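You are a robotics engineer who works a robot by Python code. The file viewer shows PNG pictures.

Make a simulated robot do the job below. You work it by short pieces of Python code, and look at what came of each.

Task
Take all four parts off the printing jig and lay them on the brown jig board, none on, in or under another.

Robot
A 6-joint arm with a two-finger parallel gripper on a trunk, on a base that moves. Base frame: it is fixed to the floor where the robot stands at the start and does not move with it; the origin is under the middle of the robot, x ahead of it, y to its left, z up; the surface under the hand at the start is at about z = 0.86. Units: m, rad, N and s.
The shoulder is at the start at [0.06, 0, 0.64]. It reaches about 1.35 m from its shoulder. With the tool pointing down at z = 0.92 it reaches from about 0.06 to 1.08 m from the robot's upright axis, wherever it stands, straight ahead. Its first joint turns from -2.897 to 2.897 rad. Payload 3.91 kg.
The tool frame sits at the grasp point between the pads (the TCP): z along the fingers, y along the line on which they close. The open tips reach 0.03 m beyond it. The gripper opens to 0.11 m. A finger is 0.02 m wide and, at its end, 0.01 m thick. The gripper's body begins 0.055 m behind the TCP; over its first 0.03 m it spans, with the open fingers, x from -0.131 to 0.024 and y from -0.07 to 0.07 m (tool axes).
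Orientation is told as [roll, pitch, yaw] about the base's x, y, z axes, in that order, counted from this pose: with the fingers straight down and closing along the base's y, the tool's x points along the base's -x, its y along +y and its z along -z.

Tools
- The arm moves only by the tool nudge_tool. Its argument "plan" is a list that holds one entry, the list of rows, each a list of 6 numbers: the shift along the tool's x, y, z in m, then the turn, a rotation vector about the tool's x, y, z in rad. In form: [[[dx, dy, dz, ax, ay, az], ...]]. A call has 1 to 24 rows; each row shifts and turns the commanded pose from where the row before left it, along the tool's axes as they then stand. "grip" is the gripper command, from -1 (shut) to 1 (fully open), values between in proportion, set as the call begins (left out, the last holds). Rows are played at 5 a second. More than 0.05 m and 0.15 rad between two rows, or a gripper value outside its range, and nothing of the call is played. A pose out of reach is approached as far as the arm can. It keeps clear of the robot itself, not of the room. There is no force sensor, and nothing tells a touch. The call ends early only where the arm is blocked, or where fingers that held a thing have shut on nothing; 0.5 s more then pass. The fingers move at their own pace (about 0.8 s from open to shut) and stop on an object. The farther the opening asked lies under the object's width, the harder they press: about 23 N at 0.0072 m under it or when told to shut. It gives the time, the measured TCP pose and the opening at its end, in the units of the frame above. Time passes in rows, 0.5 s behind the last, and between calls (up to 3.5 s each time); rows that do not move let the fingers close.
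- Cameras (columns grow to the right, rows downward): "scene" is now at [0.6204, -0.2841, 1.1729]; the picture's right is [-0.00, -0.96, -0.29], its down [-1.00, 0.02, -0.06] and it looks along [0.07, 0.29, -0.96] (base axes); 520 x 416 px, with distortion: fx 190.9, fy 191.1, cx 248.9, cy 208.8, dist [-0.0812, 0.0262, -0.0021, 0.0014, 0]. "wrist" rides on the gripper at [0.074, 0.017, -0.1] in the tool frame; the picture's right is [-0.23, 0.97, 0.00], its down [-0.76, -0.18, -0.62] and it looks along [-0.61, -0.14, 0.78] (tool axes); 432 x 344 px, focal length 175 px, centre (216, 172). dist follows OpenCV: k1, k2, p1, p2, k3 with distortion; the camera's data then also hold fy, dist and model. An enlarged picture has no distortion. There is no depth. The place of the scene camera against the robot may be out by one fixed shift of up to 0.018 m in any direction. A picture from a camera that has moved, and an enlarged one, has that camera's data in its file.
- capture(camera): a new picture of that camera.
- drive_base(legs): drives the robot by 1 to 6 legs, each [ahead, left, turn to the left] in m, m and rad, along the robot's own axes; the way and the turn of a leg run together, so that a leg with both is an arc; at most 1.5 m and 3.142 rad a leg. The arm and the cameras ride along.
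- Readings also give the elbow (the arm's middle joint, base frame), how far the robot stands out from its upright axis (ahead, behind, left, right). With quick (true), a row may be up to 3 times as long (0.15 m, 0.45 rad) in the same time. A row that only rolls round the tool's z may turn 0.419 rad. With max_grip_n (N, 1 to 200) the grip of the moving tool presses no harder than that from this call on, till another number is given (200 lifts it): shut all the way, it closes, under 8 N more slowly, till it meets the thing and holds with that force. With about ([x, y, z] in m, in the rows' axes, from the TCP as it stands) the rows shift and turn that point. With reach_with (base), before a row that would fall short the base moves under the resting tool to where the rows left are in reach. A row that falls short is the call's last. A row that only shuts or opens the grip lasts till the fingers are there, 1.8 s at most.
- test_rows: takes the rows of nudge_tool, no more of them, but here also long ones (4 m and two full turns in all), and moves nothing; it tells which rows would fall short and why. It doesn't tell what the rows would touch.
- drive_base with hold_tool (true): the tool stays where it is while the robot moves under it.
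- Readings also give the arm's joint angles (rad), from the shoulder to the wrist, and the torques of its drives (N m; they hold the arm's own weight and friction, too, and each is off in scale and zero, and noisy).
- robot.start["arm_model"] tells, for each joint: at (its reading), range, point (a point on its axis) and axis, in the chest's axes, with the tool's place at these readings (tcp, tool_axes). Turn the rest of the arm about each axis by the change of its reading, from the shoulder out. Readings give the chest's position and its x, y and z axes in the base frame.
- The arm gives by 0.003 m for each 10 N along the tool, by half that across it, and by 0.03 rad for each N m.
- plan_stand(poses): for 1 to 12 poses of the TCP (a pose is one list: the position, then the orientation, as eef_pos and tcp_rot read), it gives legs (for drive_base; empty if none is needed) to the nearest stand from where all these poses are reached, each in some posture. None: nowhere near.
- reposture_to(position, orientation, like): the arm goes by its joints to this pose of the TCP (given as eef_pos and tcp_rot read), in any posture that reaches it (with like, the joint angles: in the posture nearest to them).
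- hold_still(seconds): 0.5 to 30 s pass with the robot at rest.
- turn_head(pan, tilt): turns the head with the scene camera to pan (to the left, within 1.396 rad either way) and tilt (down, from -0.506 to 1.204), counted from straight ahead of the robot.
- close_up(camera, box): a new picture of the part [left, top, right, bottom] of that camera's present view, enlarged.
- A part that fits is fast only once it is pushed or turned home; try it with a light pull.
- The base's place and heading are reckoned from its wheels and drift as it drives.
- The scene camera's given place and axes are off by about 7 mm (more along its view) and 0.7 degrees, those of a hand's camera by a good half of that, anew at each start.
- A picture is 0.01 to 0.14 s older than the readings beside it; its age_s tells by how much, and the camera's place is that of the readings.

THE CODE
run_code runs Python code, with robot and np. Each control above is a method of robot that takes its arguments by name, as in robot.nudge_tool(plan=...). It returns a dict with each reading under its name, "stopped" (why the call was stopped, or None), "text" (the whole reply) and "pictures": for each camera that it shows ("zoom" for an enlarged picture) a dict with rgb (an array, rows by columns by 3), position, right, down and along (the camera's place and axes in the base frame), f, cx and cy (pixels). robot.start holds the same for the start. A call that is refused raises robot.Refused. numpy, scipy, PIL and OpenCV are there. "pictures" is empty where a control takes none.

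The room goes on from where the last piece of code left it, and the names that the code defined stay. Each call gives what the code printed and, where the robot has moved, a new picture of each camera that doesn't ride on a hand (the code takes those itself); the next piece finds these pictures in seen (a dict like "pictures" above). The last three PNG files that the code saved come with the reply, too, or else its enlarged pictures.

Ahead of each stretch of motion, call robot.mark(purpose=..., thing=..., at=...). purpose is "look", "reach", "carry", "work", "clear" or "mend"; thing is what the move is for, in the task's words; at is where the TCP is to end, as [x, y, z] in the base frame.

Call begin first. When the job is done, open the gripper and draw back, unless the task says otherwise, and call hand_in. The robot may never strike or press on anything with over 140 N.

Request:
begin()

```text
The code runs in /workdir/runs/start0.
clock: 0.0
eef_pos: [0.5025, -0.3172, 1.152]
tcp_rot: [0.001, 0.002, 0.001]
grip_width: 0.11
joint angles: [0.623, -0.066, 0.0, 1.492, 0.0, 1.716, -0.623]
joint torques: [0.43, -20.92, 0.72, -22.6, 0.23, -0.51, 0.32]
elbow: [0.0638, -0.0062, 1.2354]
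robot x, y, heading: [-0.0028, -0.0021, 0.002]
stands out: [0.635, 0.305, 0.305, 0.387]
chest position: [0.0612, -0.0003, 0.6388]
chest axes: [[1.0, 0.0, -0.0023], [0.0, 1.0, 0.001], [0.0023, -0.001, 1.0]]
head pan, tilt: [0.291, -0.066]
at 0 s; pictures: scene
```

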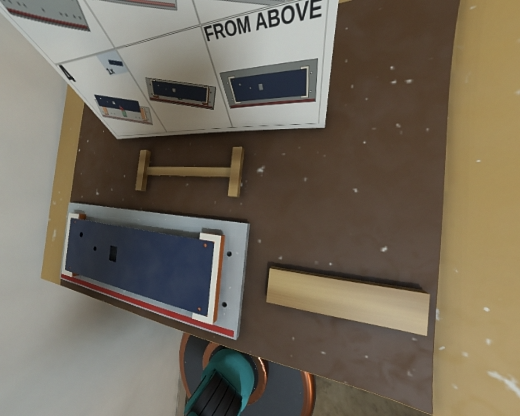

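```python
from PIL import Image
import cv2
print({k:v for k,v in robot.start.items() if k!='pictures'})
def save(p,name,s=1):
    im=Image.fromarray(p['rgb'])
    if s!=1: im=im.resize((int(im.width*s),int(im.height*s)),Image.LANCZOS)
    im.save(name)
def info(p): return {k:(np.round(v,4).tolist() if isinstance(v,(np.ndarray,list)) else v) for k,v in p.items() if k!='rgb'}
r=robot.capture(camera='scene'); s0=r['pictures']['scene']; print(info(s0)); save(s0,'s0.png',2.5)
r=robot.capture(camera='wrist'); w0=r['pictures']['wrist']; print(info(w0)); save(w0,'w0.png',2.5)
r=robot.close_up(camera='scene',box=[0,0,340,150]); z=r['pictures']['zoom']; print(info(z), z['rgb'].shape); save(z,'z0.png',2)
```

```text
{'stopped': None, 'text': 'clock: 0.0\neef_pos: [0.5025, -0.3172, 1.152]\ntcp_rot: [0.001, 0.002, 0.001]\ngrip_width: 0.11\njoint angles: [0.623, -0.066, 0.0, 1.492, 0.0, 1.716, -0.623]\njoint torques: [0.43, -20.92, 0.72, -22.6, 0.23, -0.51, 0.32]\nelbow: [0.0638, -0.0062, 1.2354]\nrobot x, y, heading: [-0.0028, -0.0021, 0.002]\nstands out: [0.635, 0.305, 0.305, 0.387]\nchest position: [0.0612, -0.0003, 0.6388]\nchest axes: [[1.0, 0.0, -0.0023], [0.0, 1.0, 0.001], [0.0023, -0.001, 1.0]]\nhead pan, tilt: [0.291, -0.066]', 'clock': 0.0, 'eef_pos': [0.5025, -0.3172, 1.152], 'tcp_rot': [0.001, 0.002, 0.001], 'grip_width': 0.11, 'joint angles': [0.623, -0.066, 0.0, 1.492, 0.0, 1.716, -0.623], 'joint torques': [0.43, -20.92, 0.72, -22.6, 0.23, -0.51, 0.32], 'elbow': [0.0638, -0.0062, 1.2354], 'robot x, y, heading': [-0.0028, -0.0021, 0.002], 'stands out': [0.635, 0.305, 0.305, 0.387], 'chest position': [0.0612, -0.0003, 0.6388], 'chest axes': [[1.0, 0.0, -0.0023], [0.0, 1.0, 0.001], [0.0023, -0.001, 1.0]], 'head pan, tilt': [0.291, -0.066], 'arm_model': {'at': [0.62273, -0.06685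, 0.0, 1.49243, 0.00087, 1.71496, -0.62238], 'range': [[-2.86234, 2.86234], [-1.46608, 2.05949], [0.0, 0.0], [0.03491, 2.56563], [-2.86234, 2.86234], [-2.00713, 2.00713], [-3.00197, 3.00197]], 'point': [[-0.0011, 0.0005, -0.1493], [-0.0015, 0.0006, 0.0007], [-0.0116, 0.0077, 0.1781], [0.0024, -0.0026, 0.5952], [0.1376, -0.0997, 0.6668], [0.4365, -0.3143, 0.7215], [0.4368, -0.3144, 0.6515]], 'axis': [[0.0023, -0.001, -1.0], [0.5832, 0.8123, 0.0006], [0.0, 0.0, 0.0], [0.5832, 0.8123, 0.0006], [0.8034, -0.5769, 0.1472], [0.5831, 0.8124, 0.0014], [0.0037, -0.001, -1.0]], 'slides': [False, False, False, False, False, False, False], 'tcp': [0.4373, -0.3145, 0.5165], 'tool_axes': [[-1.0, 0.0002, -0.0037], [0.0002, 1.0, -0.001], [0.0037, -0.001, -1.0]]}}
{'position': [0.6204, -0.2841, 1.1729], 'right': [-0.0004, -0.9578, -0.2875], 'down': [-0.9979, 0.0192, -0.0623], 'along': [0.0652, 0.2869, -0.9557], 'f': 190.9, 'cx': 248.9, 'cy': 208.8, 'fy': 191.1, 'dist': [-0.0812, 0.0262, -0.0021, 0.0014, 0.0], 'model': 'radial', 'age_s': 0.069}
{'position': [0.4281, -0.2983, 1.253], 'right': [0.2283, 0.9736, 0.0005], 'down': [0.7624, -0.179, 0.6219], 'along': [0.6055, -0.1416, -0.7831], 'f': 174.7, 'cx': 216.0, 'cy': 172.0, 'age_s': 0.084}
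{'position': [0.6204, -0.2841, 1.1729], 'right': [-0.0004, -0.9578, -0.2875], 'down': [-0.9979, 0.0192, -0.0623], 'along': [0.0652, 0.2869, -0.9557], 'f': 274.7, 'cx': 381.6, 'cy': 328.8, 'age_s': 0.069} (417, 520, 3)
at 0 s; pictures: s0.png, w0.png, z0.png
```

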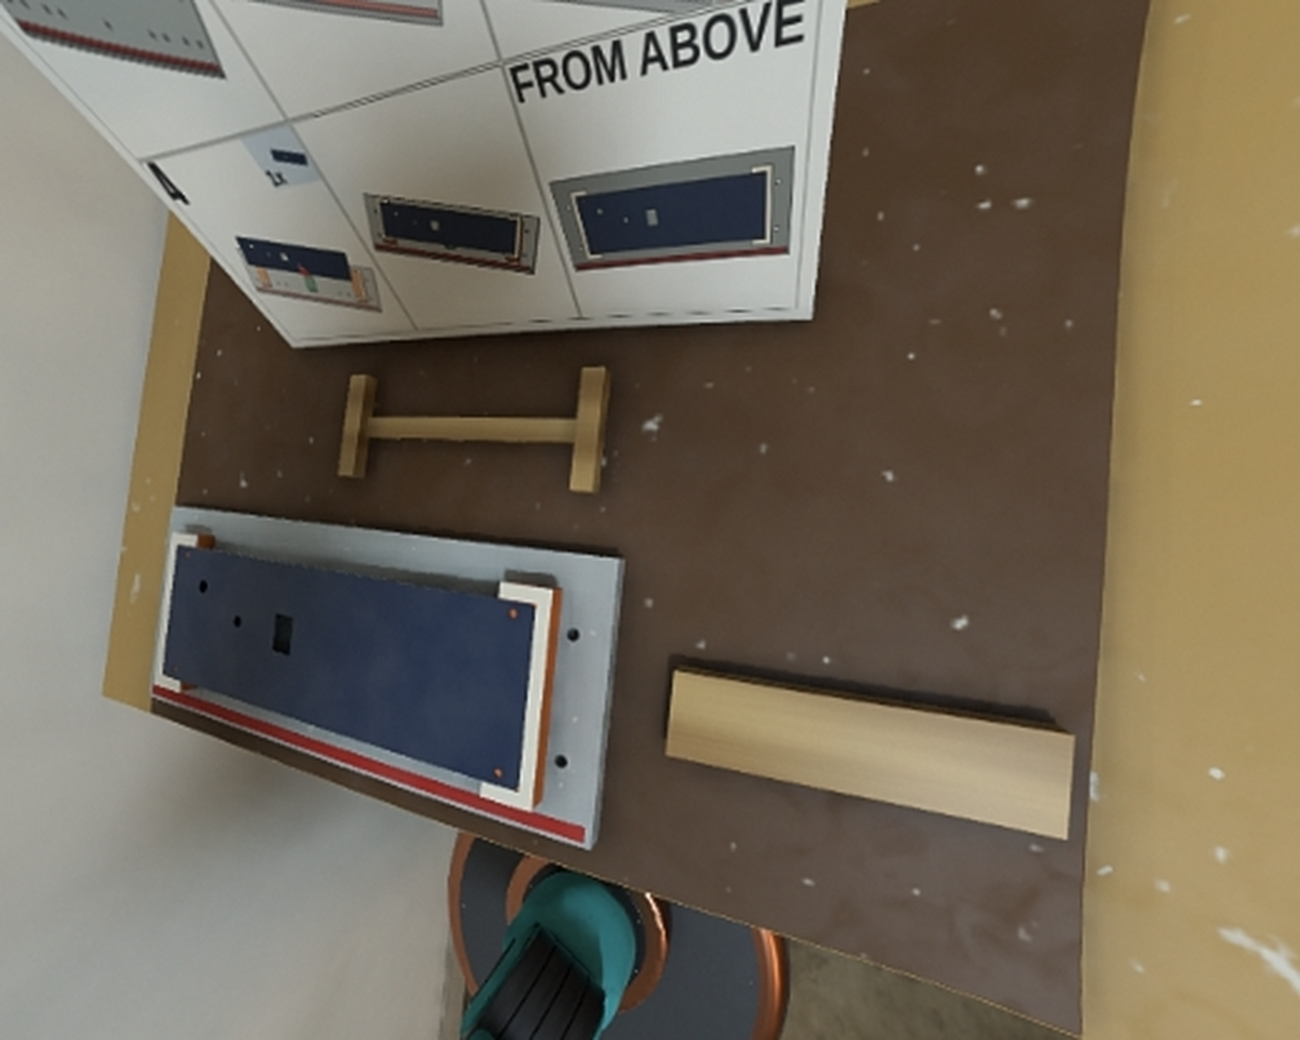

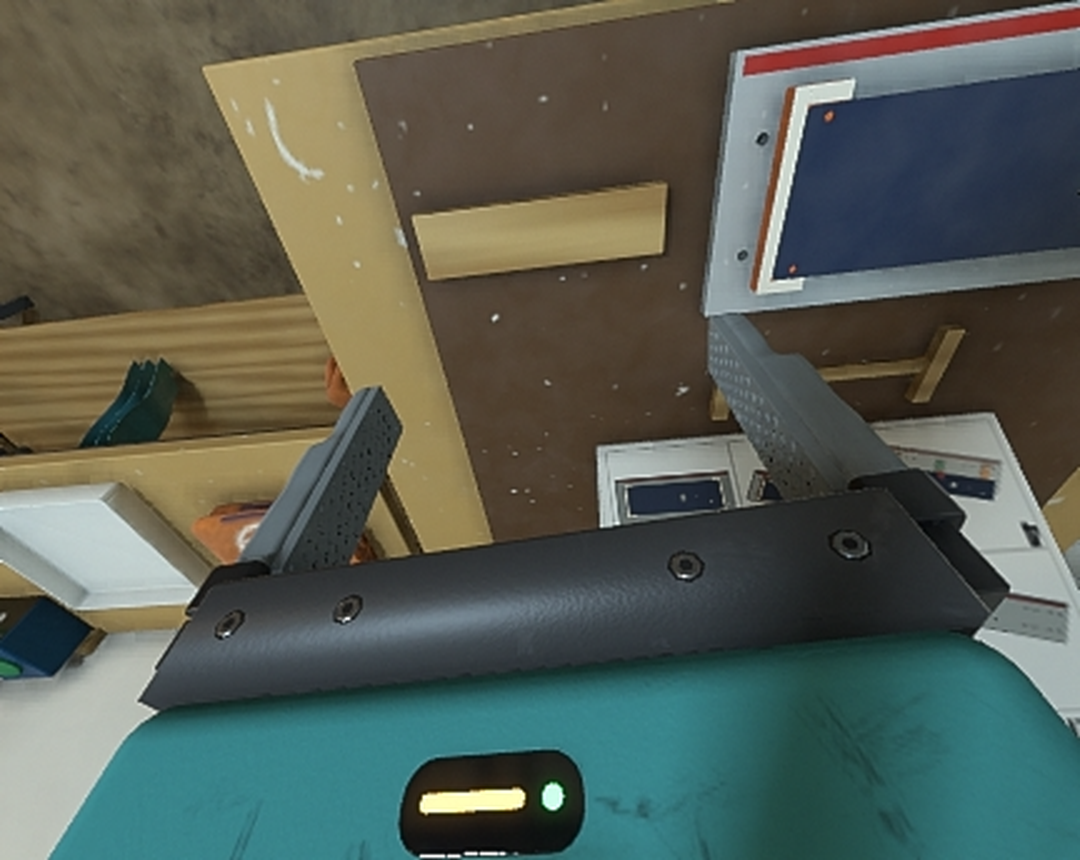

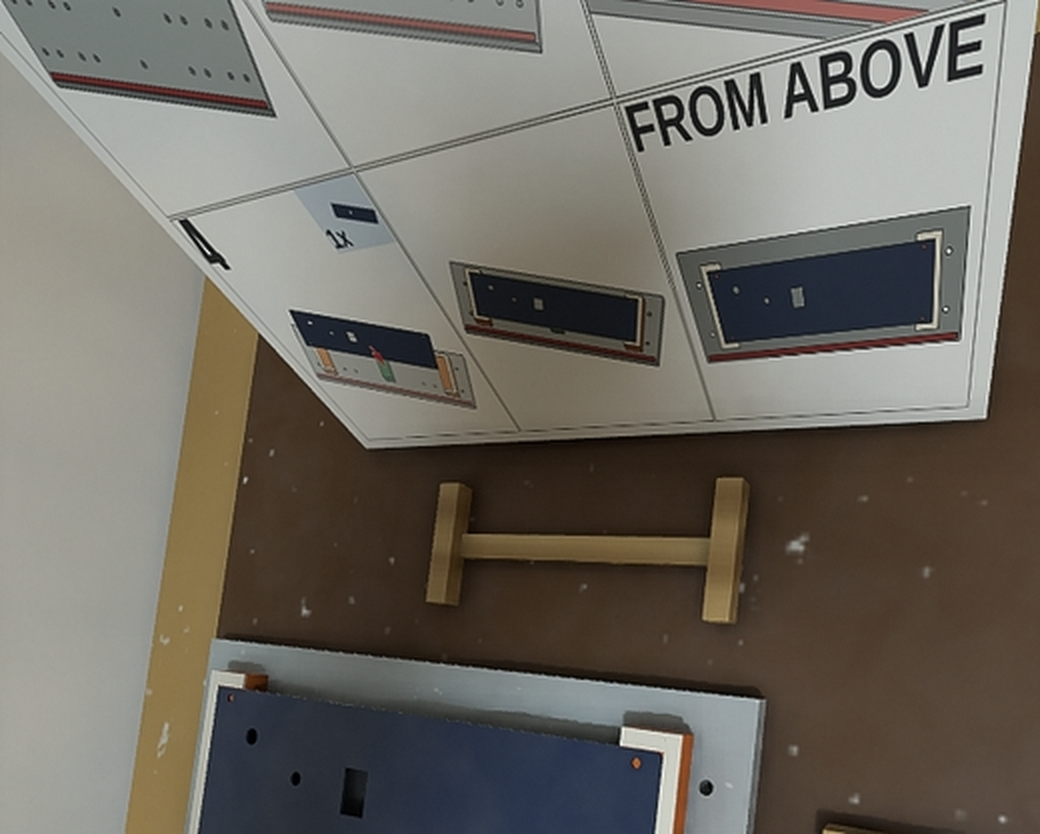

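```python
def zoom(cam,box,name,s=2):
    r=robot.close_up(camera=cam,box=box); z=r['pictures']['zoom']; save(z,name,s); return z
za=zoom('scene',[50,190,260,350],'za.png')
zb=zoom('scene',[85,80,165,135],'zb.png')
zc=zoom('scene',[140,60,225,125],'zc.png')
print(info(za))
```

```text
{'position': [0.6204, -0.2841, 1.1729], 'right': [-0.0004, -0.9578, -0.2875], 'down': [-0.9979, 0.0192, -0.0623], 'along': [0.0652, 0.2869, -0.9557], 'f': 441.1, 'cx': 493.5, 'cy': 55.6, 'age_s': 0.069}
at 0 s; pictures: za.png, zb.png, zc.png
```

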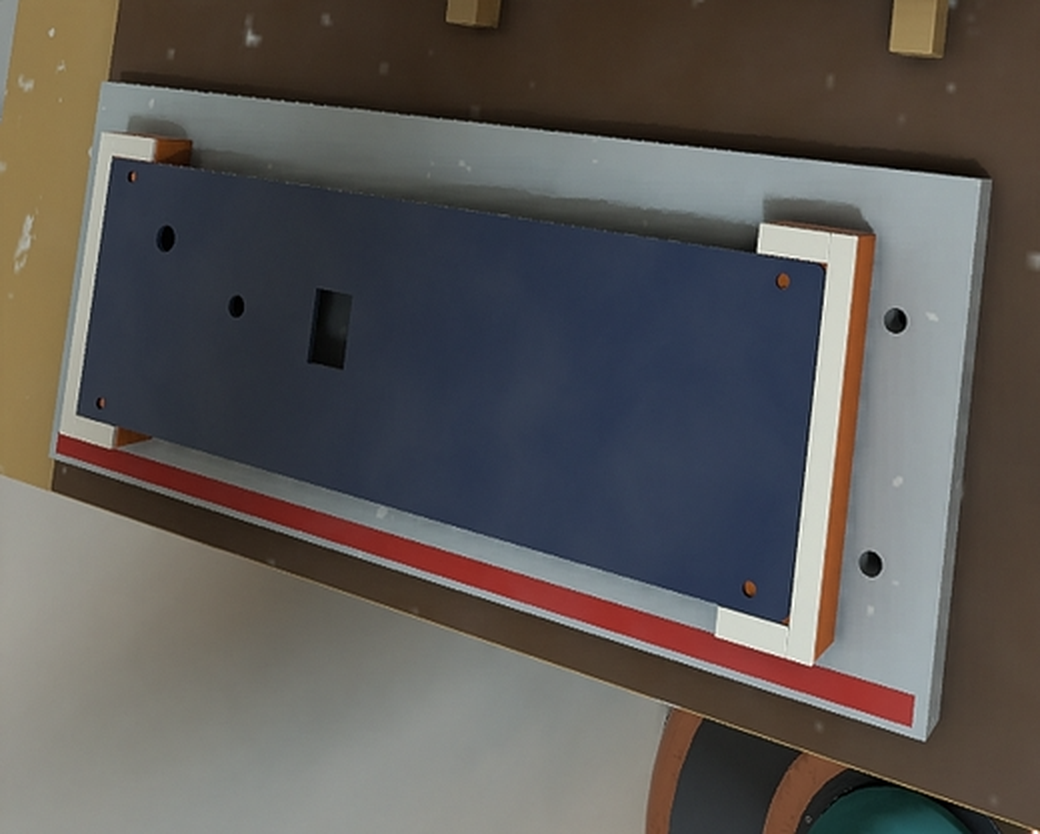

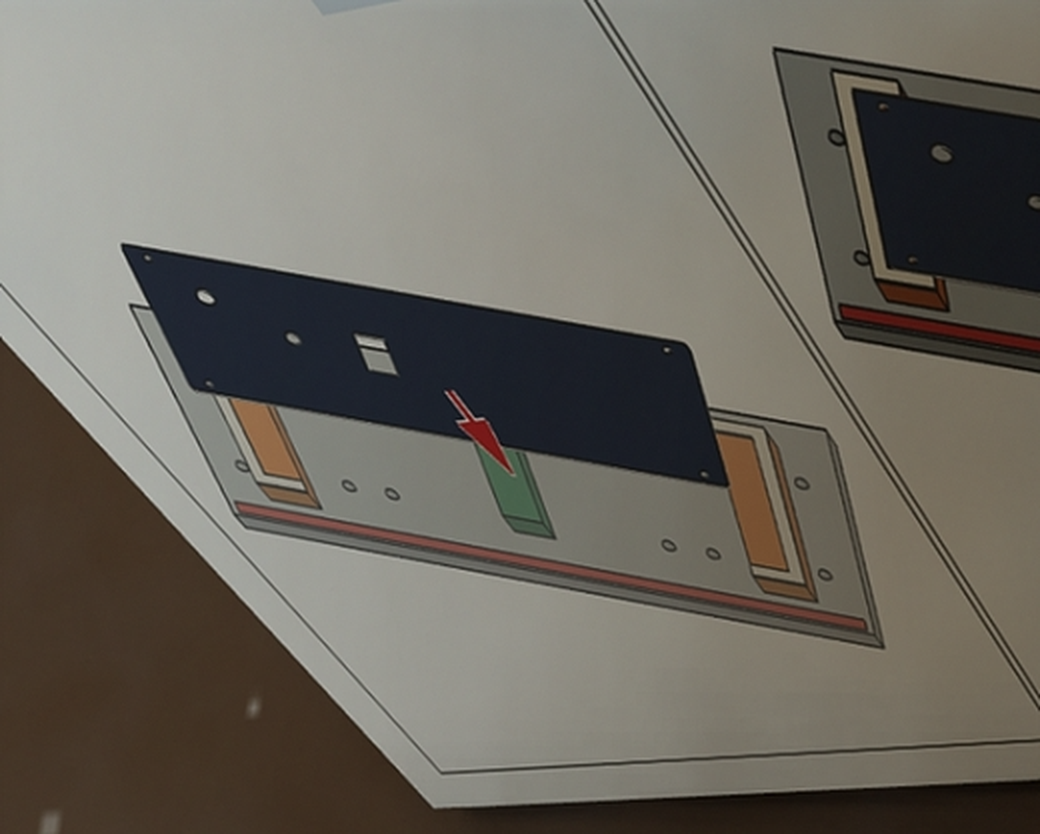

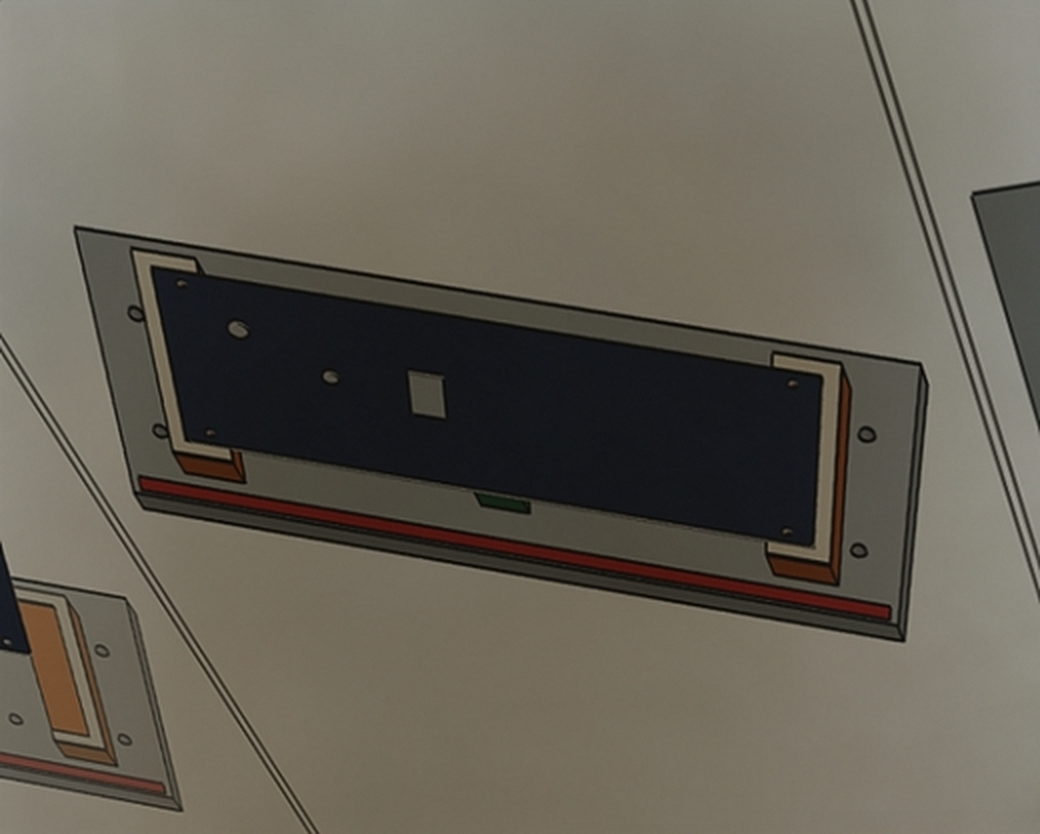

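```python
robot.mark(purpose="look",thing="instruction sheet of the printing jig",at=[0.5025,-0.3172,1.152])
r=robot.turn_head(pan=0.45,tilt=-0.5)
print(r['text'])
s1=robot.capture(camera='scene')['pictures']['scene']; print(info(s1)); save(s1,'s1.png',2.5)
```

```text
clock: 1.3
eef_pos: [0.5027, -0.3174, 1.1517]
tcp_rot: [0.001, 0.002, 0.001]
grip_width: 0.11
joint angles: [0.623, -0.066, 0.0, 1.492, 0.002, 1.716, -0.623]
joint torques: [0.07, -21.53, 1.17, -22.31, 0.03, -0.4, 0.28]
elbow: [0.0661, -0.0078, 1.2335]
robot x, y, heading: [-0.0028, -0.0021, 0.002]
stands out: [0.666, 0.305, 0.305, 0.387]
chest position: [0.0612, -0.0003, 0.6388]
chest axes: [[1.0, 0.0, -0.0023], [0.0, 1.0, 0.001], [0.0023, -0.001, 1.0]]
head pan, tilt: [0.45, -0.499]
{'position': [0.6656, -0.2779, 1.2008], 'right': [-0.001, -0.8997, -0.4364], 'down': [-0.8788, 0.2091, -0.429], 'along': [0.4773, 0.383, -0.7909], 'f': 190.9, 'cx': 248.9, 'cy': 208.8, 'fy': 191.1, 'dist': [-0.0812, 0.0262, -0.0021, 0.0014, 0.0], 'model': 'radial', 'age_s': 0.093}
at 1 s; pictures: scene, s1.png
```

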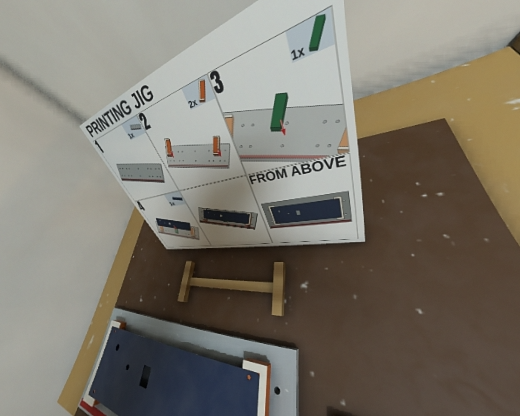

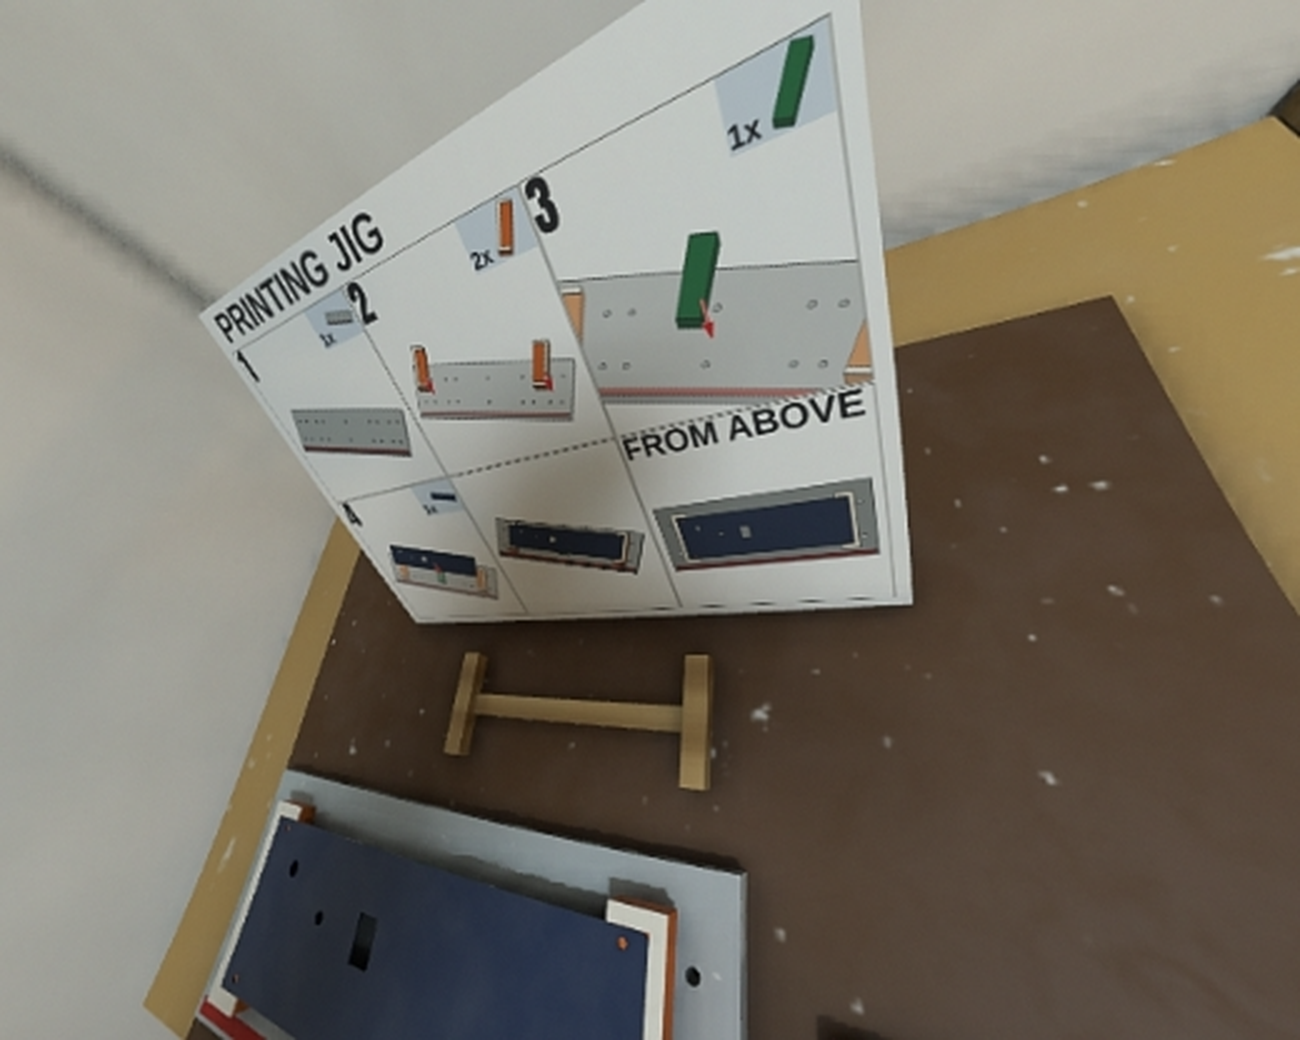

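```python
zb=zoom('scene',[155,115,240,180],'zb.png')
zc=zoom('scene',[215,70,355,180],'zc.png')
zd=zoom('scene',[175,70,225,115],'zd.png')
```

```text
at 1 s; pictures: zb.png, zc.png, zd.png
```

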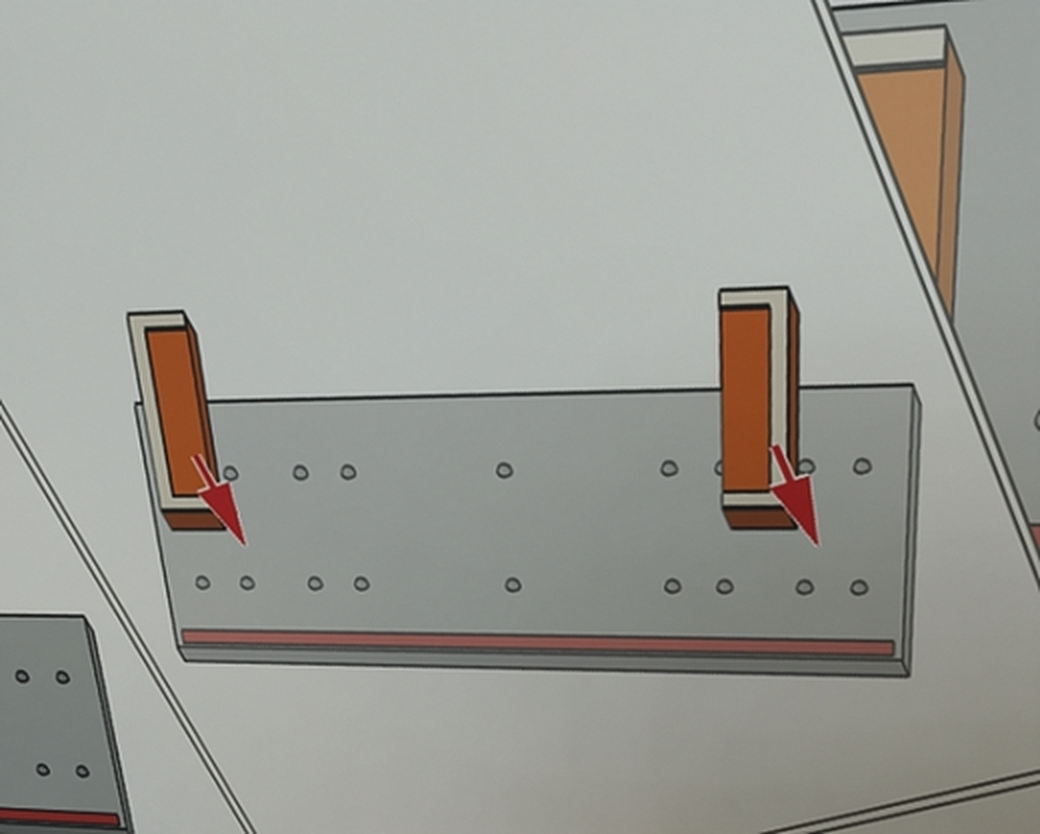

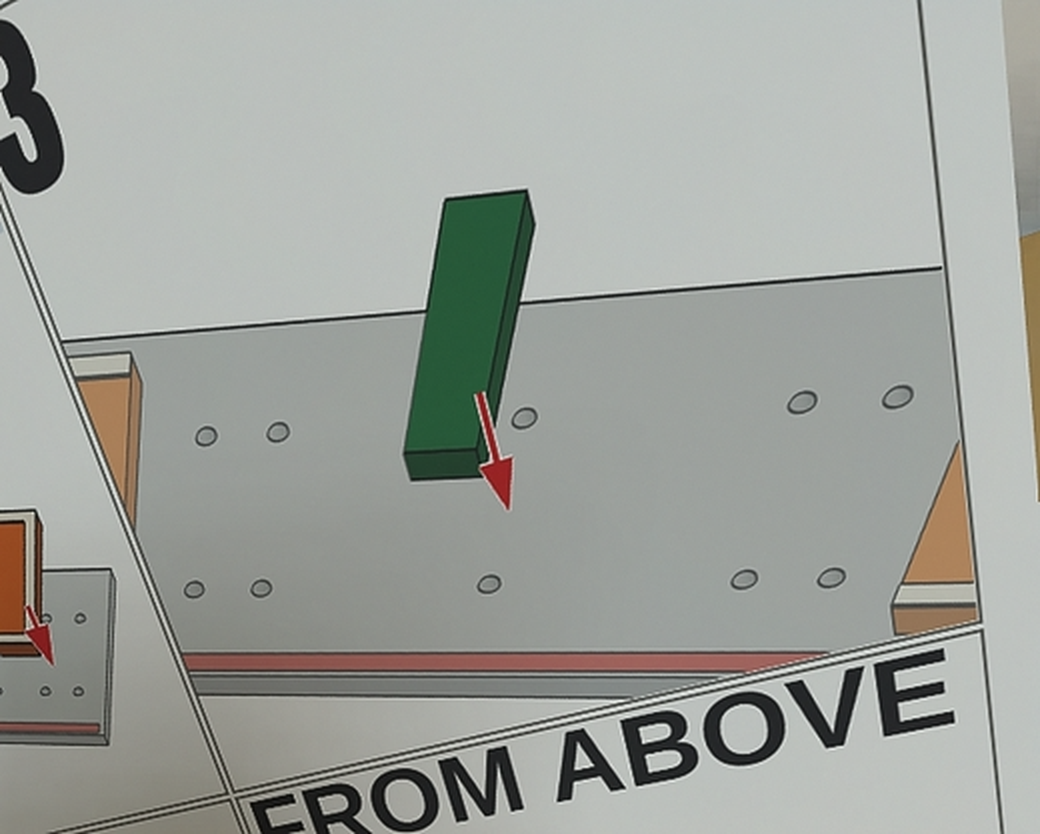

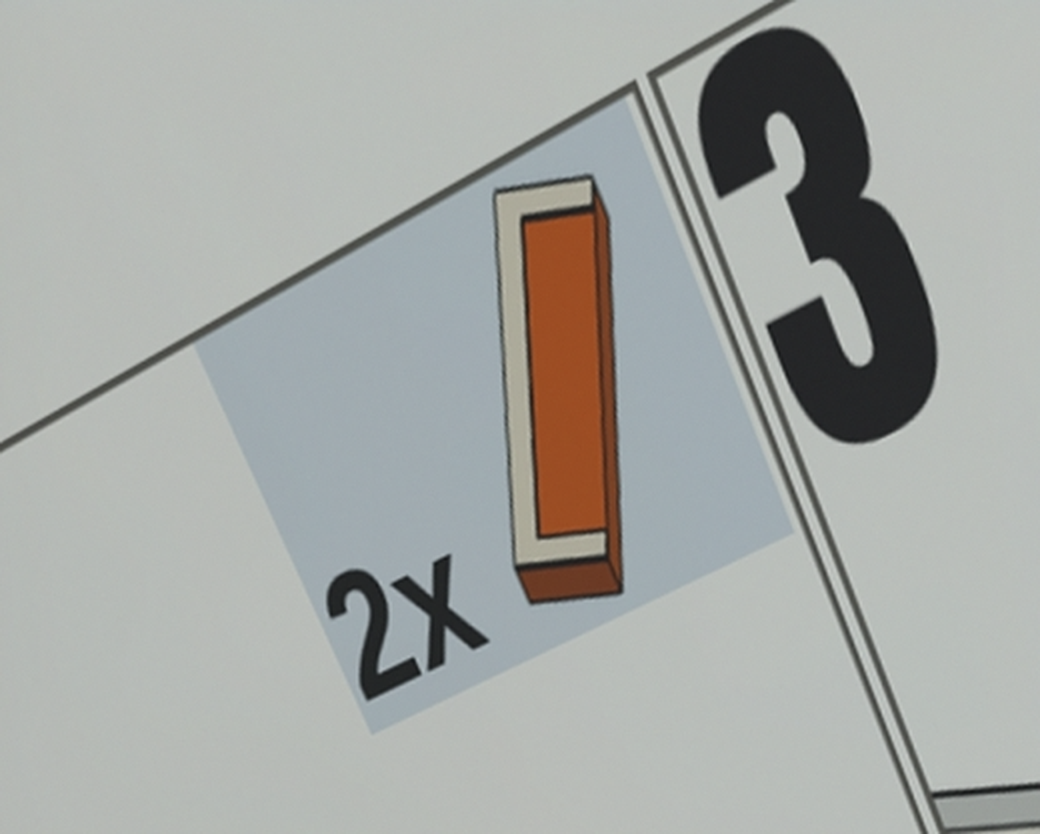

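```python
z1a=zoom('scene',[170,250,320,416],'z1a.png')
z1b=zoom('scene',[60,290,210,416],'z1b.png')
zw0=zoom('wrist',[260,0,432,140],'zw0.png',2.4)
print(info(z1a),info(z1b),info(zw0),zw0['rgb'].shape)
```

```text
{'position': [0.6656, -0.2779, 1.2008], 'right': [-0.001, -0.8997, -0.4364], 'down': [-0.8788, 0.2091, -0.429], 'along': [0.4773, 0.383, -0.7909], 'f': 438.6, 'cx': 270.7, 'cy': -95.2, 'age_s': 0.093} {'position': [0.6656, -0.2779, 1.2008], 'right': [-0.001, -0.8997, -0.4364], 'down': [-0.8788, 0.2091, -0.429], 'along': [0.4773, 0.383, -0.7909], 'f': 568.9, 'cx': 621.8, 'cy': -247.1, 'age_s': 0.093} {'position': [0.4284, -0.2986, 1.2527], 'right': [0.2283, 0.9736, 0.0012], 'down': [0.763, -0.1797, 0.621], 'along': [0.6047, -0.1409, -0.7838], 'f': 429.3, 'cx': -98.7, 'cy': 422.6, 'age_s': 0.074} (344, 432, 3)
at 1 s; pictures: z1a.png, z1b.png, zw0.png
```

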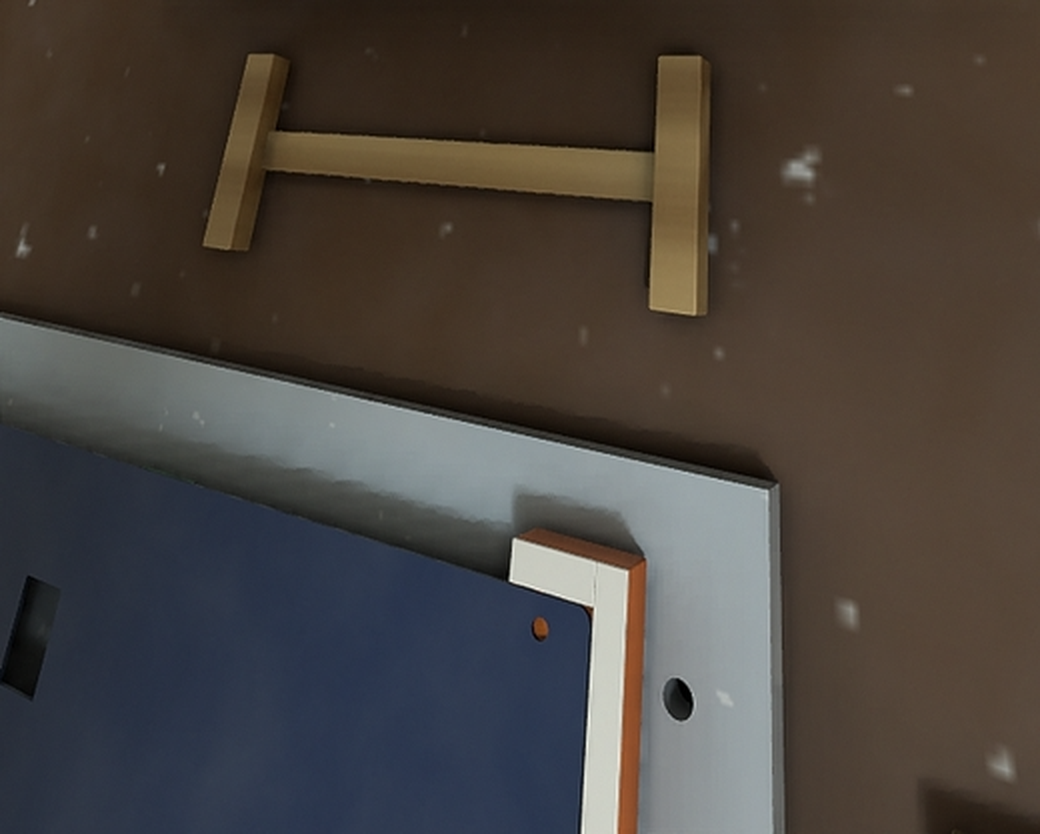

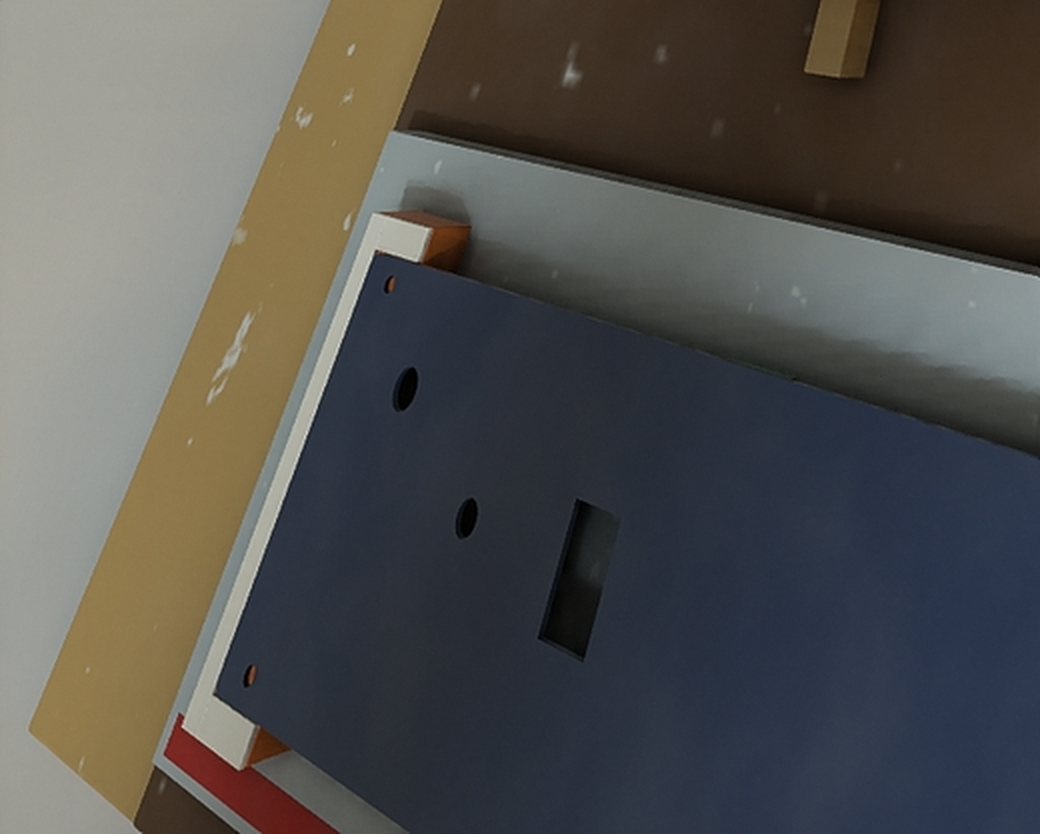

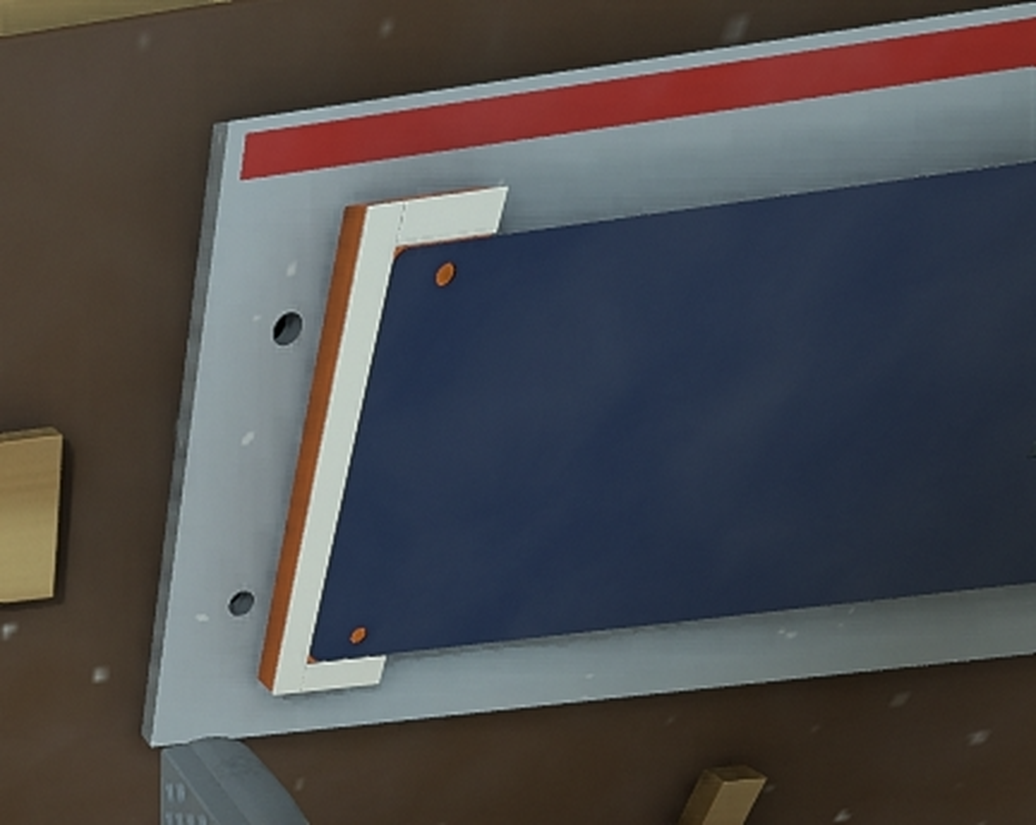

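```python
def ray(p,u,v,s=1):
    u=(u+0.5)/s-0.5; v=(v+0.5)/s-0.5
    if 'dist' in p:
        K=np.array([[p['f'],0,p['cx']],[0,p['fy'],p['cy']],[0,0,1]])
        x,y=cv2.undistortPoints(np.array([[[u,v]]],float),K,np.array(p['dist']))[0,0]
    else:
        x=(u-p['cx'])/p['f']; y=(v-p['cy'])/p['f']
    d=np.array(p['right'])*x+np.array(p['down'])*y+np.array(p['along'])
    return np.array(p['position'],float),d/np.linalg.norm(d)
def tri(*rays):
    A=np.zeros((3,3));b=np.zeros(3)
    for o,d in rays:
        M=np.eye(3)-np.outer(d,d);A+=M;b+=M@o
    X=np.linalg.solve(A,b)
    return X,[np.linalg.norm(np.cross(X-o,d)) for o,d in rays]
def onz(p,u,v,z,s=1):
    o,d=ray(p,u,v,s); return o+d*(z-o[2])/d[2]
def proj(p,X,s=1):
    d=np.array(X)-np.array(p['position']); c=np.array([d@p['right'],d@p['down'],d@p['along']])
    if 'dist' in p:
        K=np.array([[p['f'],0,p['cx']],[0,p['fy'],p['cy']],[0,0,1]])
        uv=cv2.projectPoints(c.reshape(1,3),np.zeros(3),np.zeros(3),K,np.array(p['dist']))[0][0,0]
    else: uv=np.array([p['cx']+p['f']*c[0]/c[2],p['cy']+p['f']*c[1]/c[2]])
    return (uv+0.5)*s-0.5
np.set_printoptions(precision=4,suppress=True,linewidth=150)
obs={
'ph_rf':[(za,749,589,2),(zw0,445,274,2.4)],
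'ph_rb':[(za,783,281,2),(zw0,358,635,2.4),(z1a,540,629,2)],
'bh_rf':[(za,871,563,2),(zw0,287,328,2.4)],
'bh_rb':[(za,895,320,2),(zw0,241,602,2.4),(z1a,678,699,2)],
'bc_rf':[(za,925,739,2),(zw0,228,122,2.4)],
'bc_rb':[(za,980,180,2),(zw0,153,746,2.4),(z1a,769,489,2)],
'n_of':[(za,815,664,2),(zw0,366,206,2.4)],
'n_ob':[(za,859,236,2),(zw0,273,695,2.4),(z1a,629,570,2)],
'n_if':[(za,716,637,2),(zw0,508,186,2.4)],
'n_ib':[(za,759,224,2),(zw0,379,684,2.4),(z1a,513,538,2)],
'spot1':[(s0,649,603,2.5),(zw0,101,675,2.4),(z1a,847,613,2)],
'spot2':[(s0,960,623,2.5),(w0,495,317,2.5)],
'spot3':[(s0,888,476,2.5),(w0,548,383,2.5),(s1,1047,778,2.5)],
'spot4':[(s0,809,882,2.5),(w0,543,99,2.5)],
'wood_lb':[(s0,676,670,2.5),(w0,664,253,2.5)],
'wood_lf':[(s0,666,754,2.5),(w0,667,184,2.5)],
'wood_rb':[(s0,1074,735,2.5),(w0,428,280,2.5)],
'wood_rf':[(s0,1067,838,2.5),(w0,412,216,2.5)],
'ph_lb':[(za,132,177,2),(z1b,390,284,2)],
'ph_lf':[(za,101,402,2),(z1b,250,676,2)],
}
for k,v in obs.items():
    X,e=tri(*[ray(*o) for o in v]); print(k,X,np.round(e,4))
```

```text
ph_rf [ 0.4853 -0.1251  0.9136] [0.0007 0.0007]
ph_rb [ 0.5825 -0.1348  0.9101] [0.0011 0.001  0.0015]
bh_rf [ 0.4911 -0.1597  0.8974] [0.0015 0.0015]
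bh_rb [ 0.5687 -0.1682  0.895 ] [0.0013 0.0019 0.0022]
bc_rf [ 0.4406 -0.1795  0.9001] [0.0018 0.0018]
bc_rb [ 0.6157 -0.1973  0.8928] [0.0012 0.0029 0.0029]
n_of [ 0.4654 -0.148   0.9132] [0.0014 0.0014]
n_ob [ 0.5976 -0.1611  0.9089] [0.0012 0.0019 0.002 ]
n_if [ 0.4692 -0.1135  0.9147] [0.0011 0.0011]
n_ib [ 0.6014 -0.1259  0.9101] [0.0009 0.0009 0.0015]
spot1 [ 0.5886 -0.2132  0.883 ] [0.0016 0.0032 0.0026]
spot2 [ 0.5812 -0.381   0.8798] [0.005 0.005]
spot3 [ 0.6609 -0.3503  0.8806] [0.003  0.0059 0.0042]
spot4 [ 0.4366 -0.3026  0.8897] [0.0042 0.0042]
wood_lb [ 0.5524 -0.2299  0.8947] [0.0028 0.0028]
wood_lf [ 0.5035 -0.225   0.8972] [0.0022 0.0022]
wood_rb [ 0.5311 -0.4217  0.8977] [0.0055 0.0055]
wood_rf [ 0.4832 -0.4153  0.8993] [0.0064 0.0064]
ph_lb [0.6175 0.1898 0.9069] [0.0007 0.0007]
ph_lf [0.5204 0.1943 0.9108] [0.0002 0.0002]
at 1 s; pictures: none, as the robot has not moved
```

```python
import time
def hires(cam,k=3,box=None,n=None):
    r=robot.capture(camera=cam); base=r['pictures'][cam]
    H,W=base['rgb'].shape[:2]
    if box is None: box=[0,0,W,H]
    tw,th=W/k,H/k
    nx=int(np.ceil((box[2]-box[0]-tw)/(tw*0.9)))+1; ny=int(np.ceil((box[3]-box[1]-th)/(th*0.9)))+1
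    tiles=[]
    for x in np.linspace(box[0],box[2]-tw,max(nx,1)):
        for y in np.linspace(box[1],box[3]-th,max(ny,1)):
            tiles.append(robot.close_up(camera=cam,box=[int(max(0,x)),int(max(0,y)),int(min(W,x+tw)),int(min(H,y+th))])['pictures']['zoom'])
    F=base['f']*k
    x0=min(-t['cx']/t['f'] for t in tiles); x1=max((t['rgb'].shape[1]-t['cx'])/t['f'] for t in tiles)
    y0=min(-t['cy']/t['f'] for t in tiles); y1=max((t['rgb'].shape[0]-t['cy'])/t['f'] for t in tiles)
    cx,cy=-x0*F,-y0*F; WW,HH=int((x1-x0)*F),int((y1-y0)*F)
    acc=np.zeros((HH,WW,3),np.float32); ws=np.zeros((HH,WW),np.float32)
    for t in tiles:
        s=F/t['f']; M=np.array([[s,0,cx-s*t['cx']],[0,s,cy-s*t['cy']]])
        h,w=t['rgb'].shape[:2]
        wt=np.outer(np.minimum(np.arange(h),np.arange(h)[::-1]),np.minimum(np.arange(w),np.arange(w)[::-1])).astype(np.float32)
        wt=cv2.warpAffine(wt,M,(WW,HH)); acc+=cv2.warpAffine(t['rgb'].astype(np.float32),M,(WW,HH),flags=cv2.INTER_CUBIC,borderMode=cv2.BORDER_REPLICATE)*wt[...,None]; ws+=wt
    rgb=np.clip(acc/np.maximum(ws,1e-3)[...,None],0,255).astype(np.uint8)
    out={k_:np.array(base[k_],float) for k_ in ['position','right','down','along']}
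    out.update(rgb=rgb,f=F,cx=cx,cy=cy,cam=cam,read={k_:v for k_,v in r.items() if k_ not in('pictures',)})
    return out
t=time.time()
W0=hires('wrist',4,[0,0,432,240]); print(time.time()-t,W0['rgb'].shape,W0['read']); save(W0,'W0.png')
S1=hires('scene',3); print(time.time()-t,S1['rgb'].shape); save(S1,'S1.png')
```

```text
7.763936519622803 (960, 1728, 3) {'stopped': None, 'text': 'taken', 'taken': ''}
21.97387385368347 (1333, 1655, 3)
at 1 s; pictures: W0.png, S1.png
```

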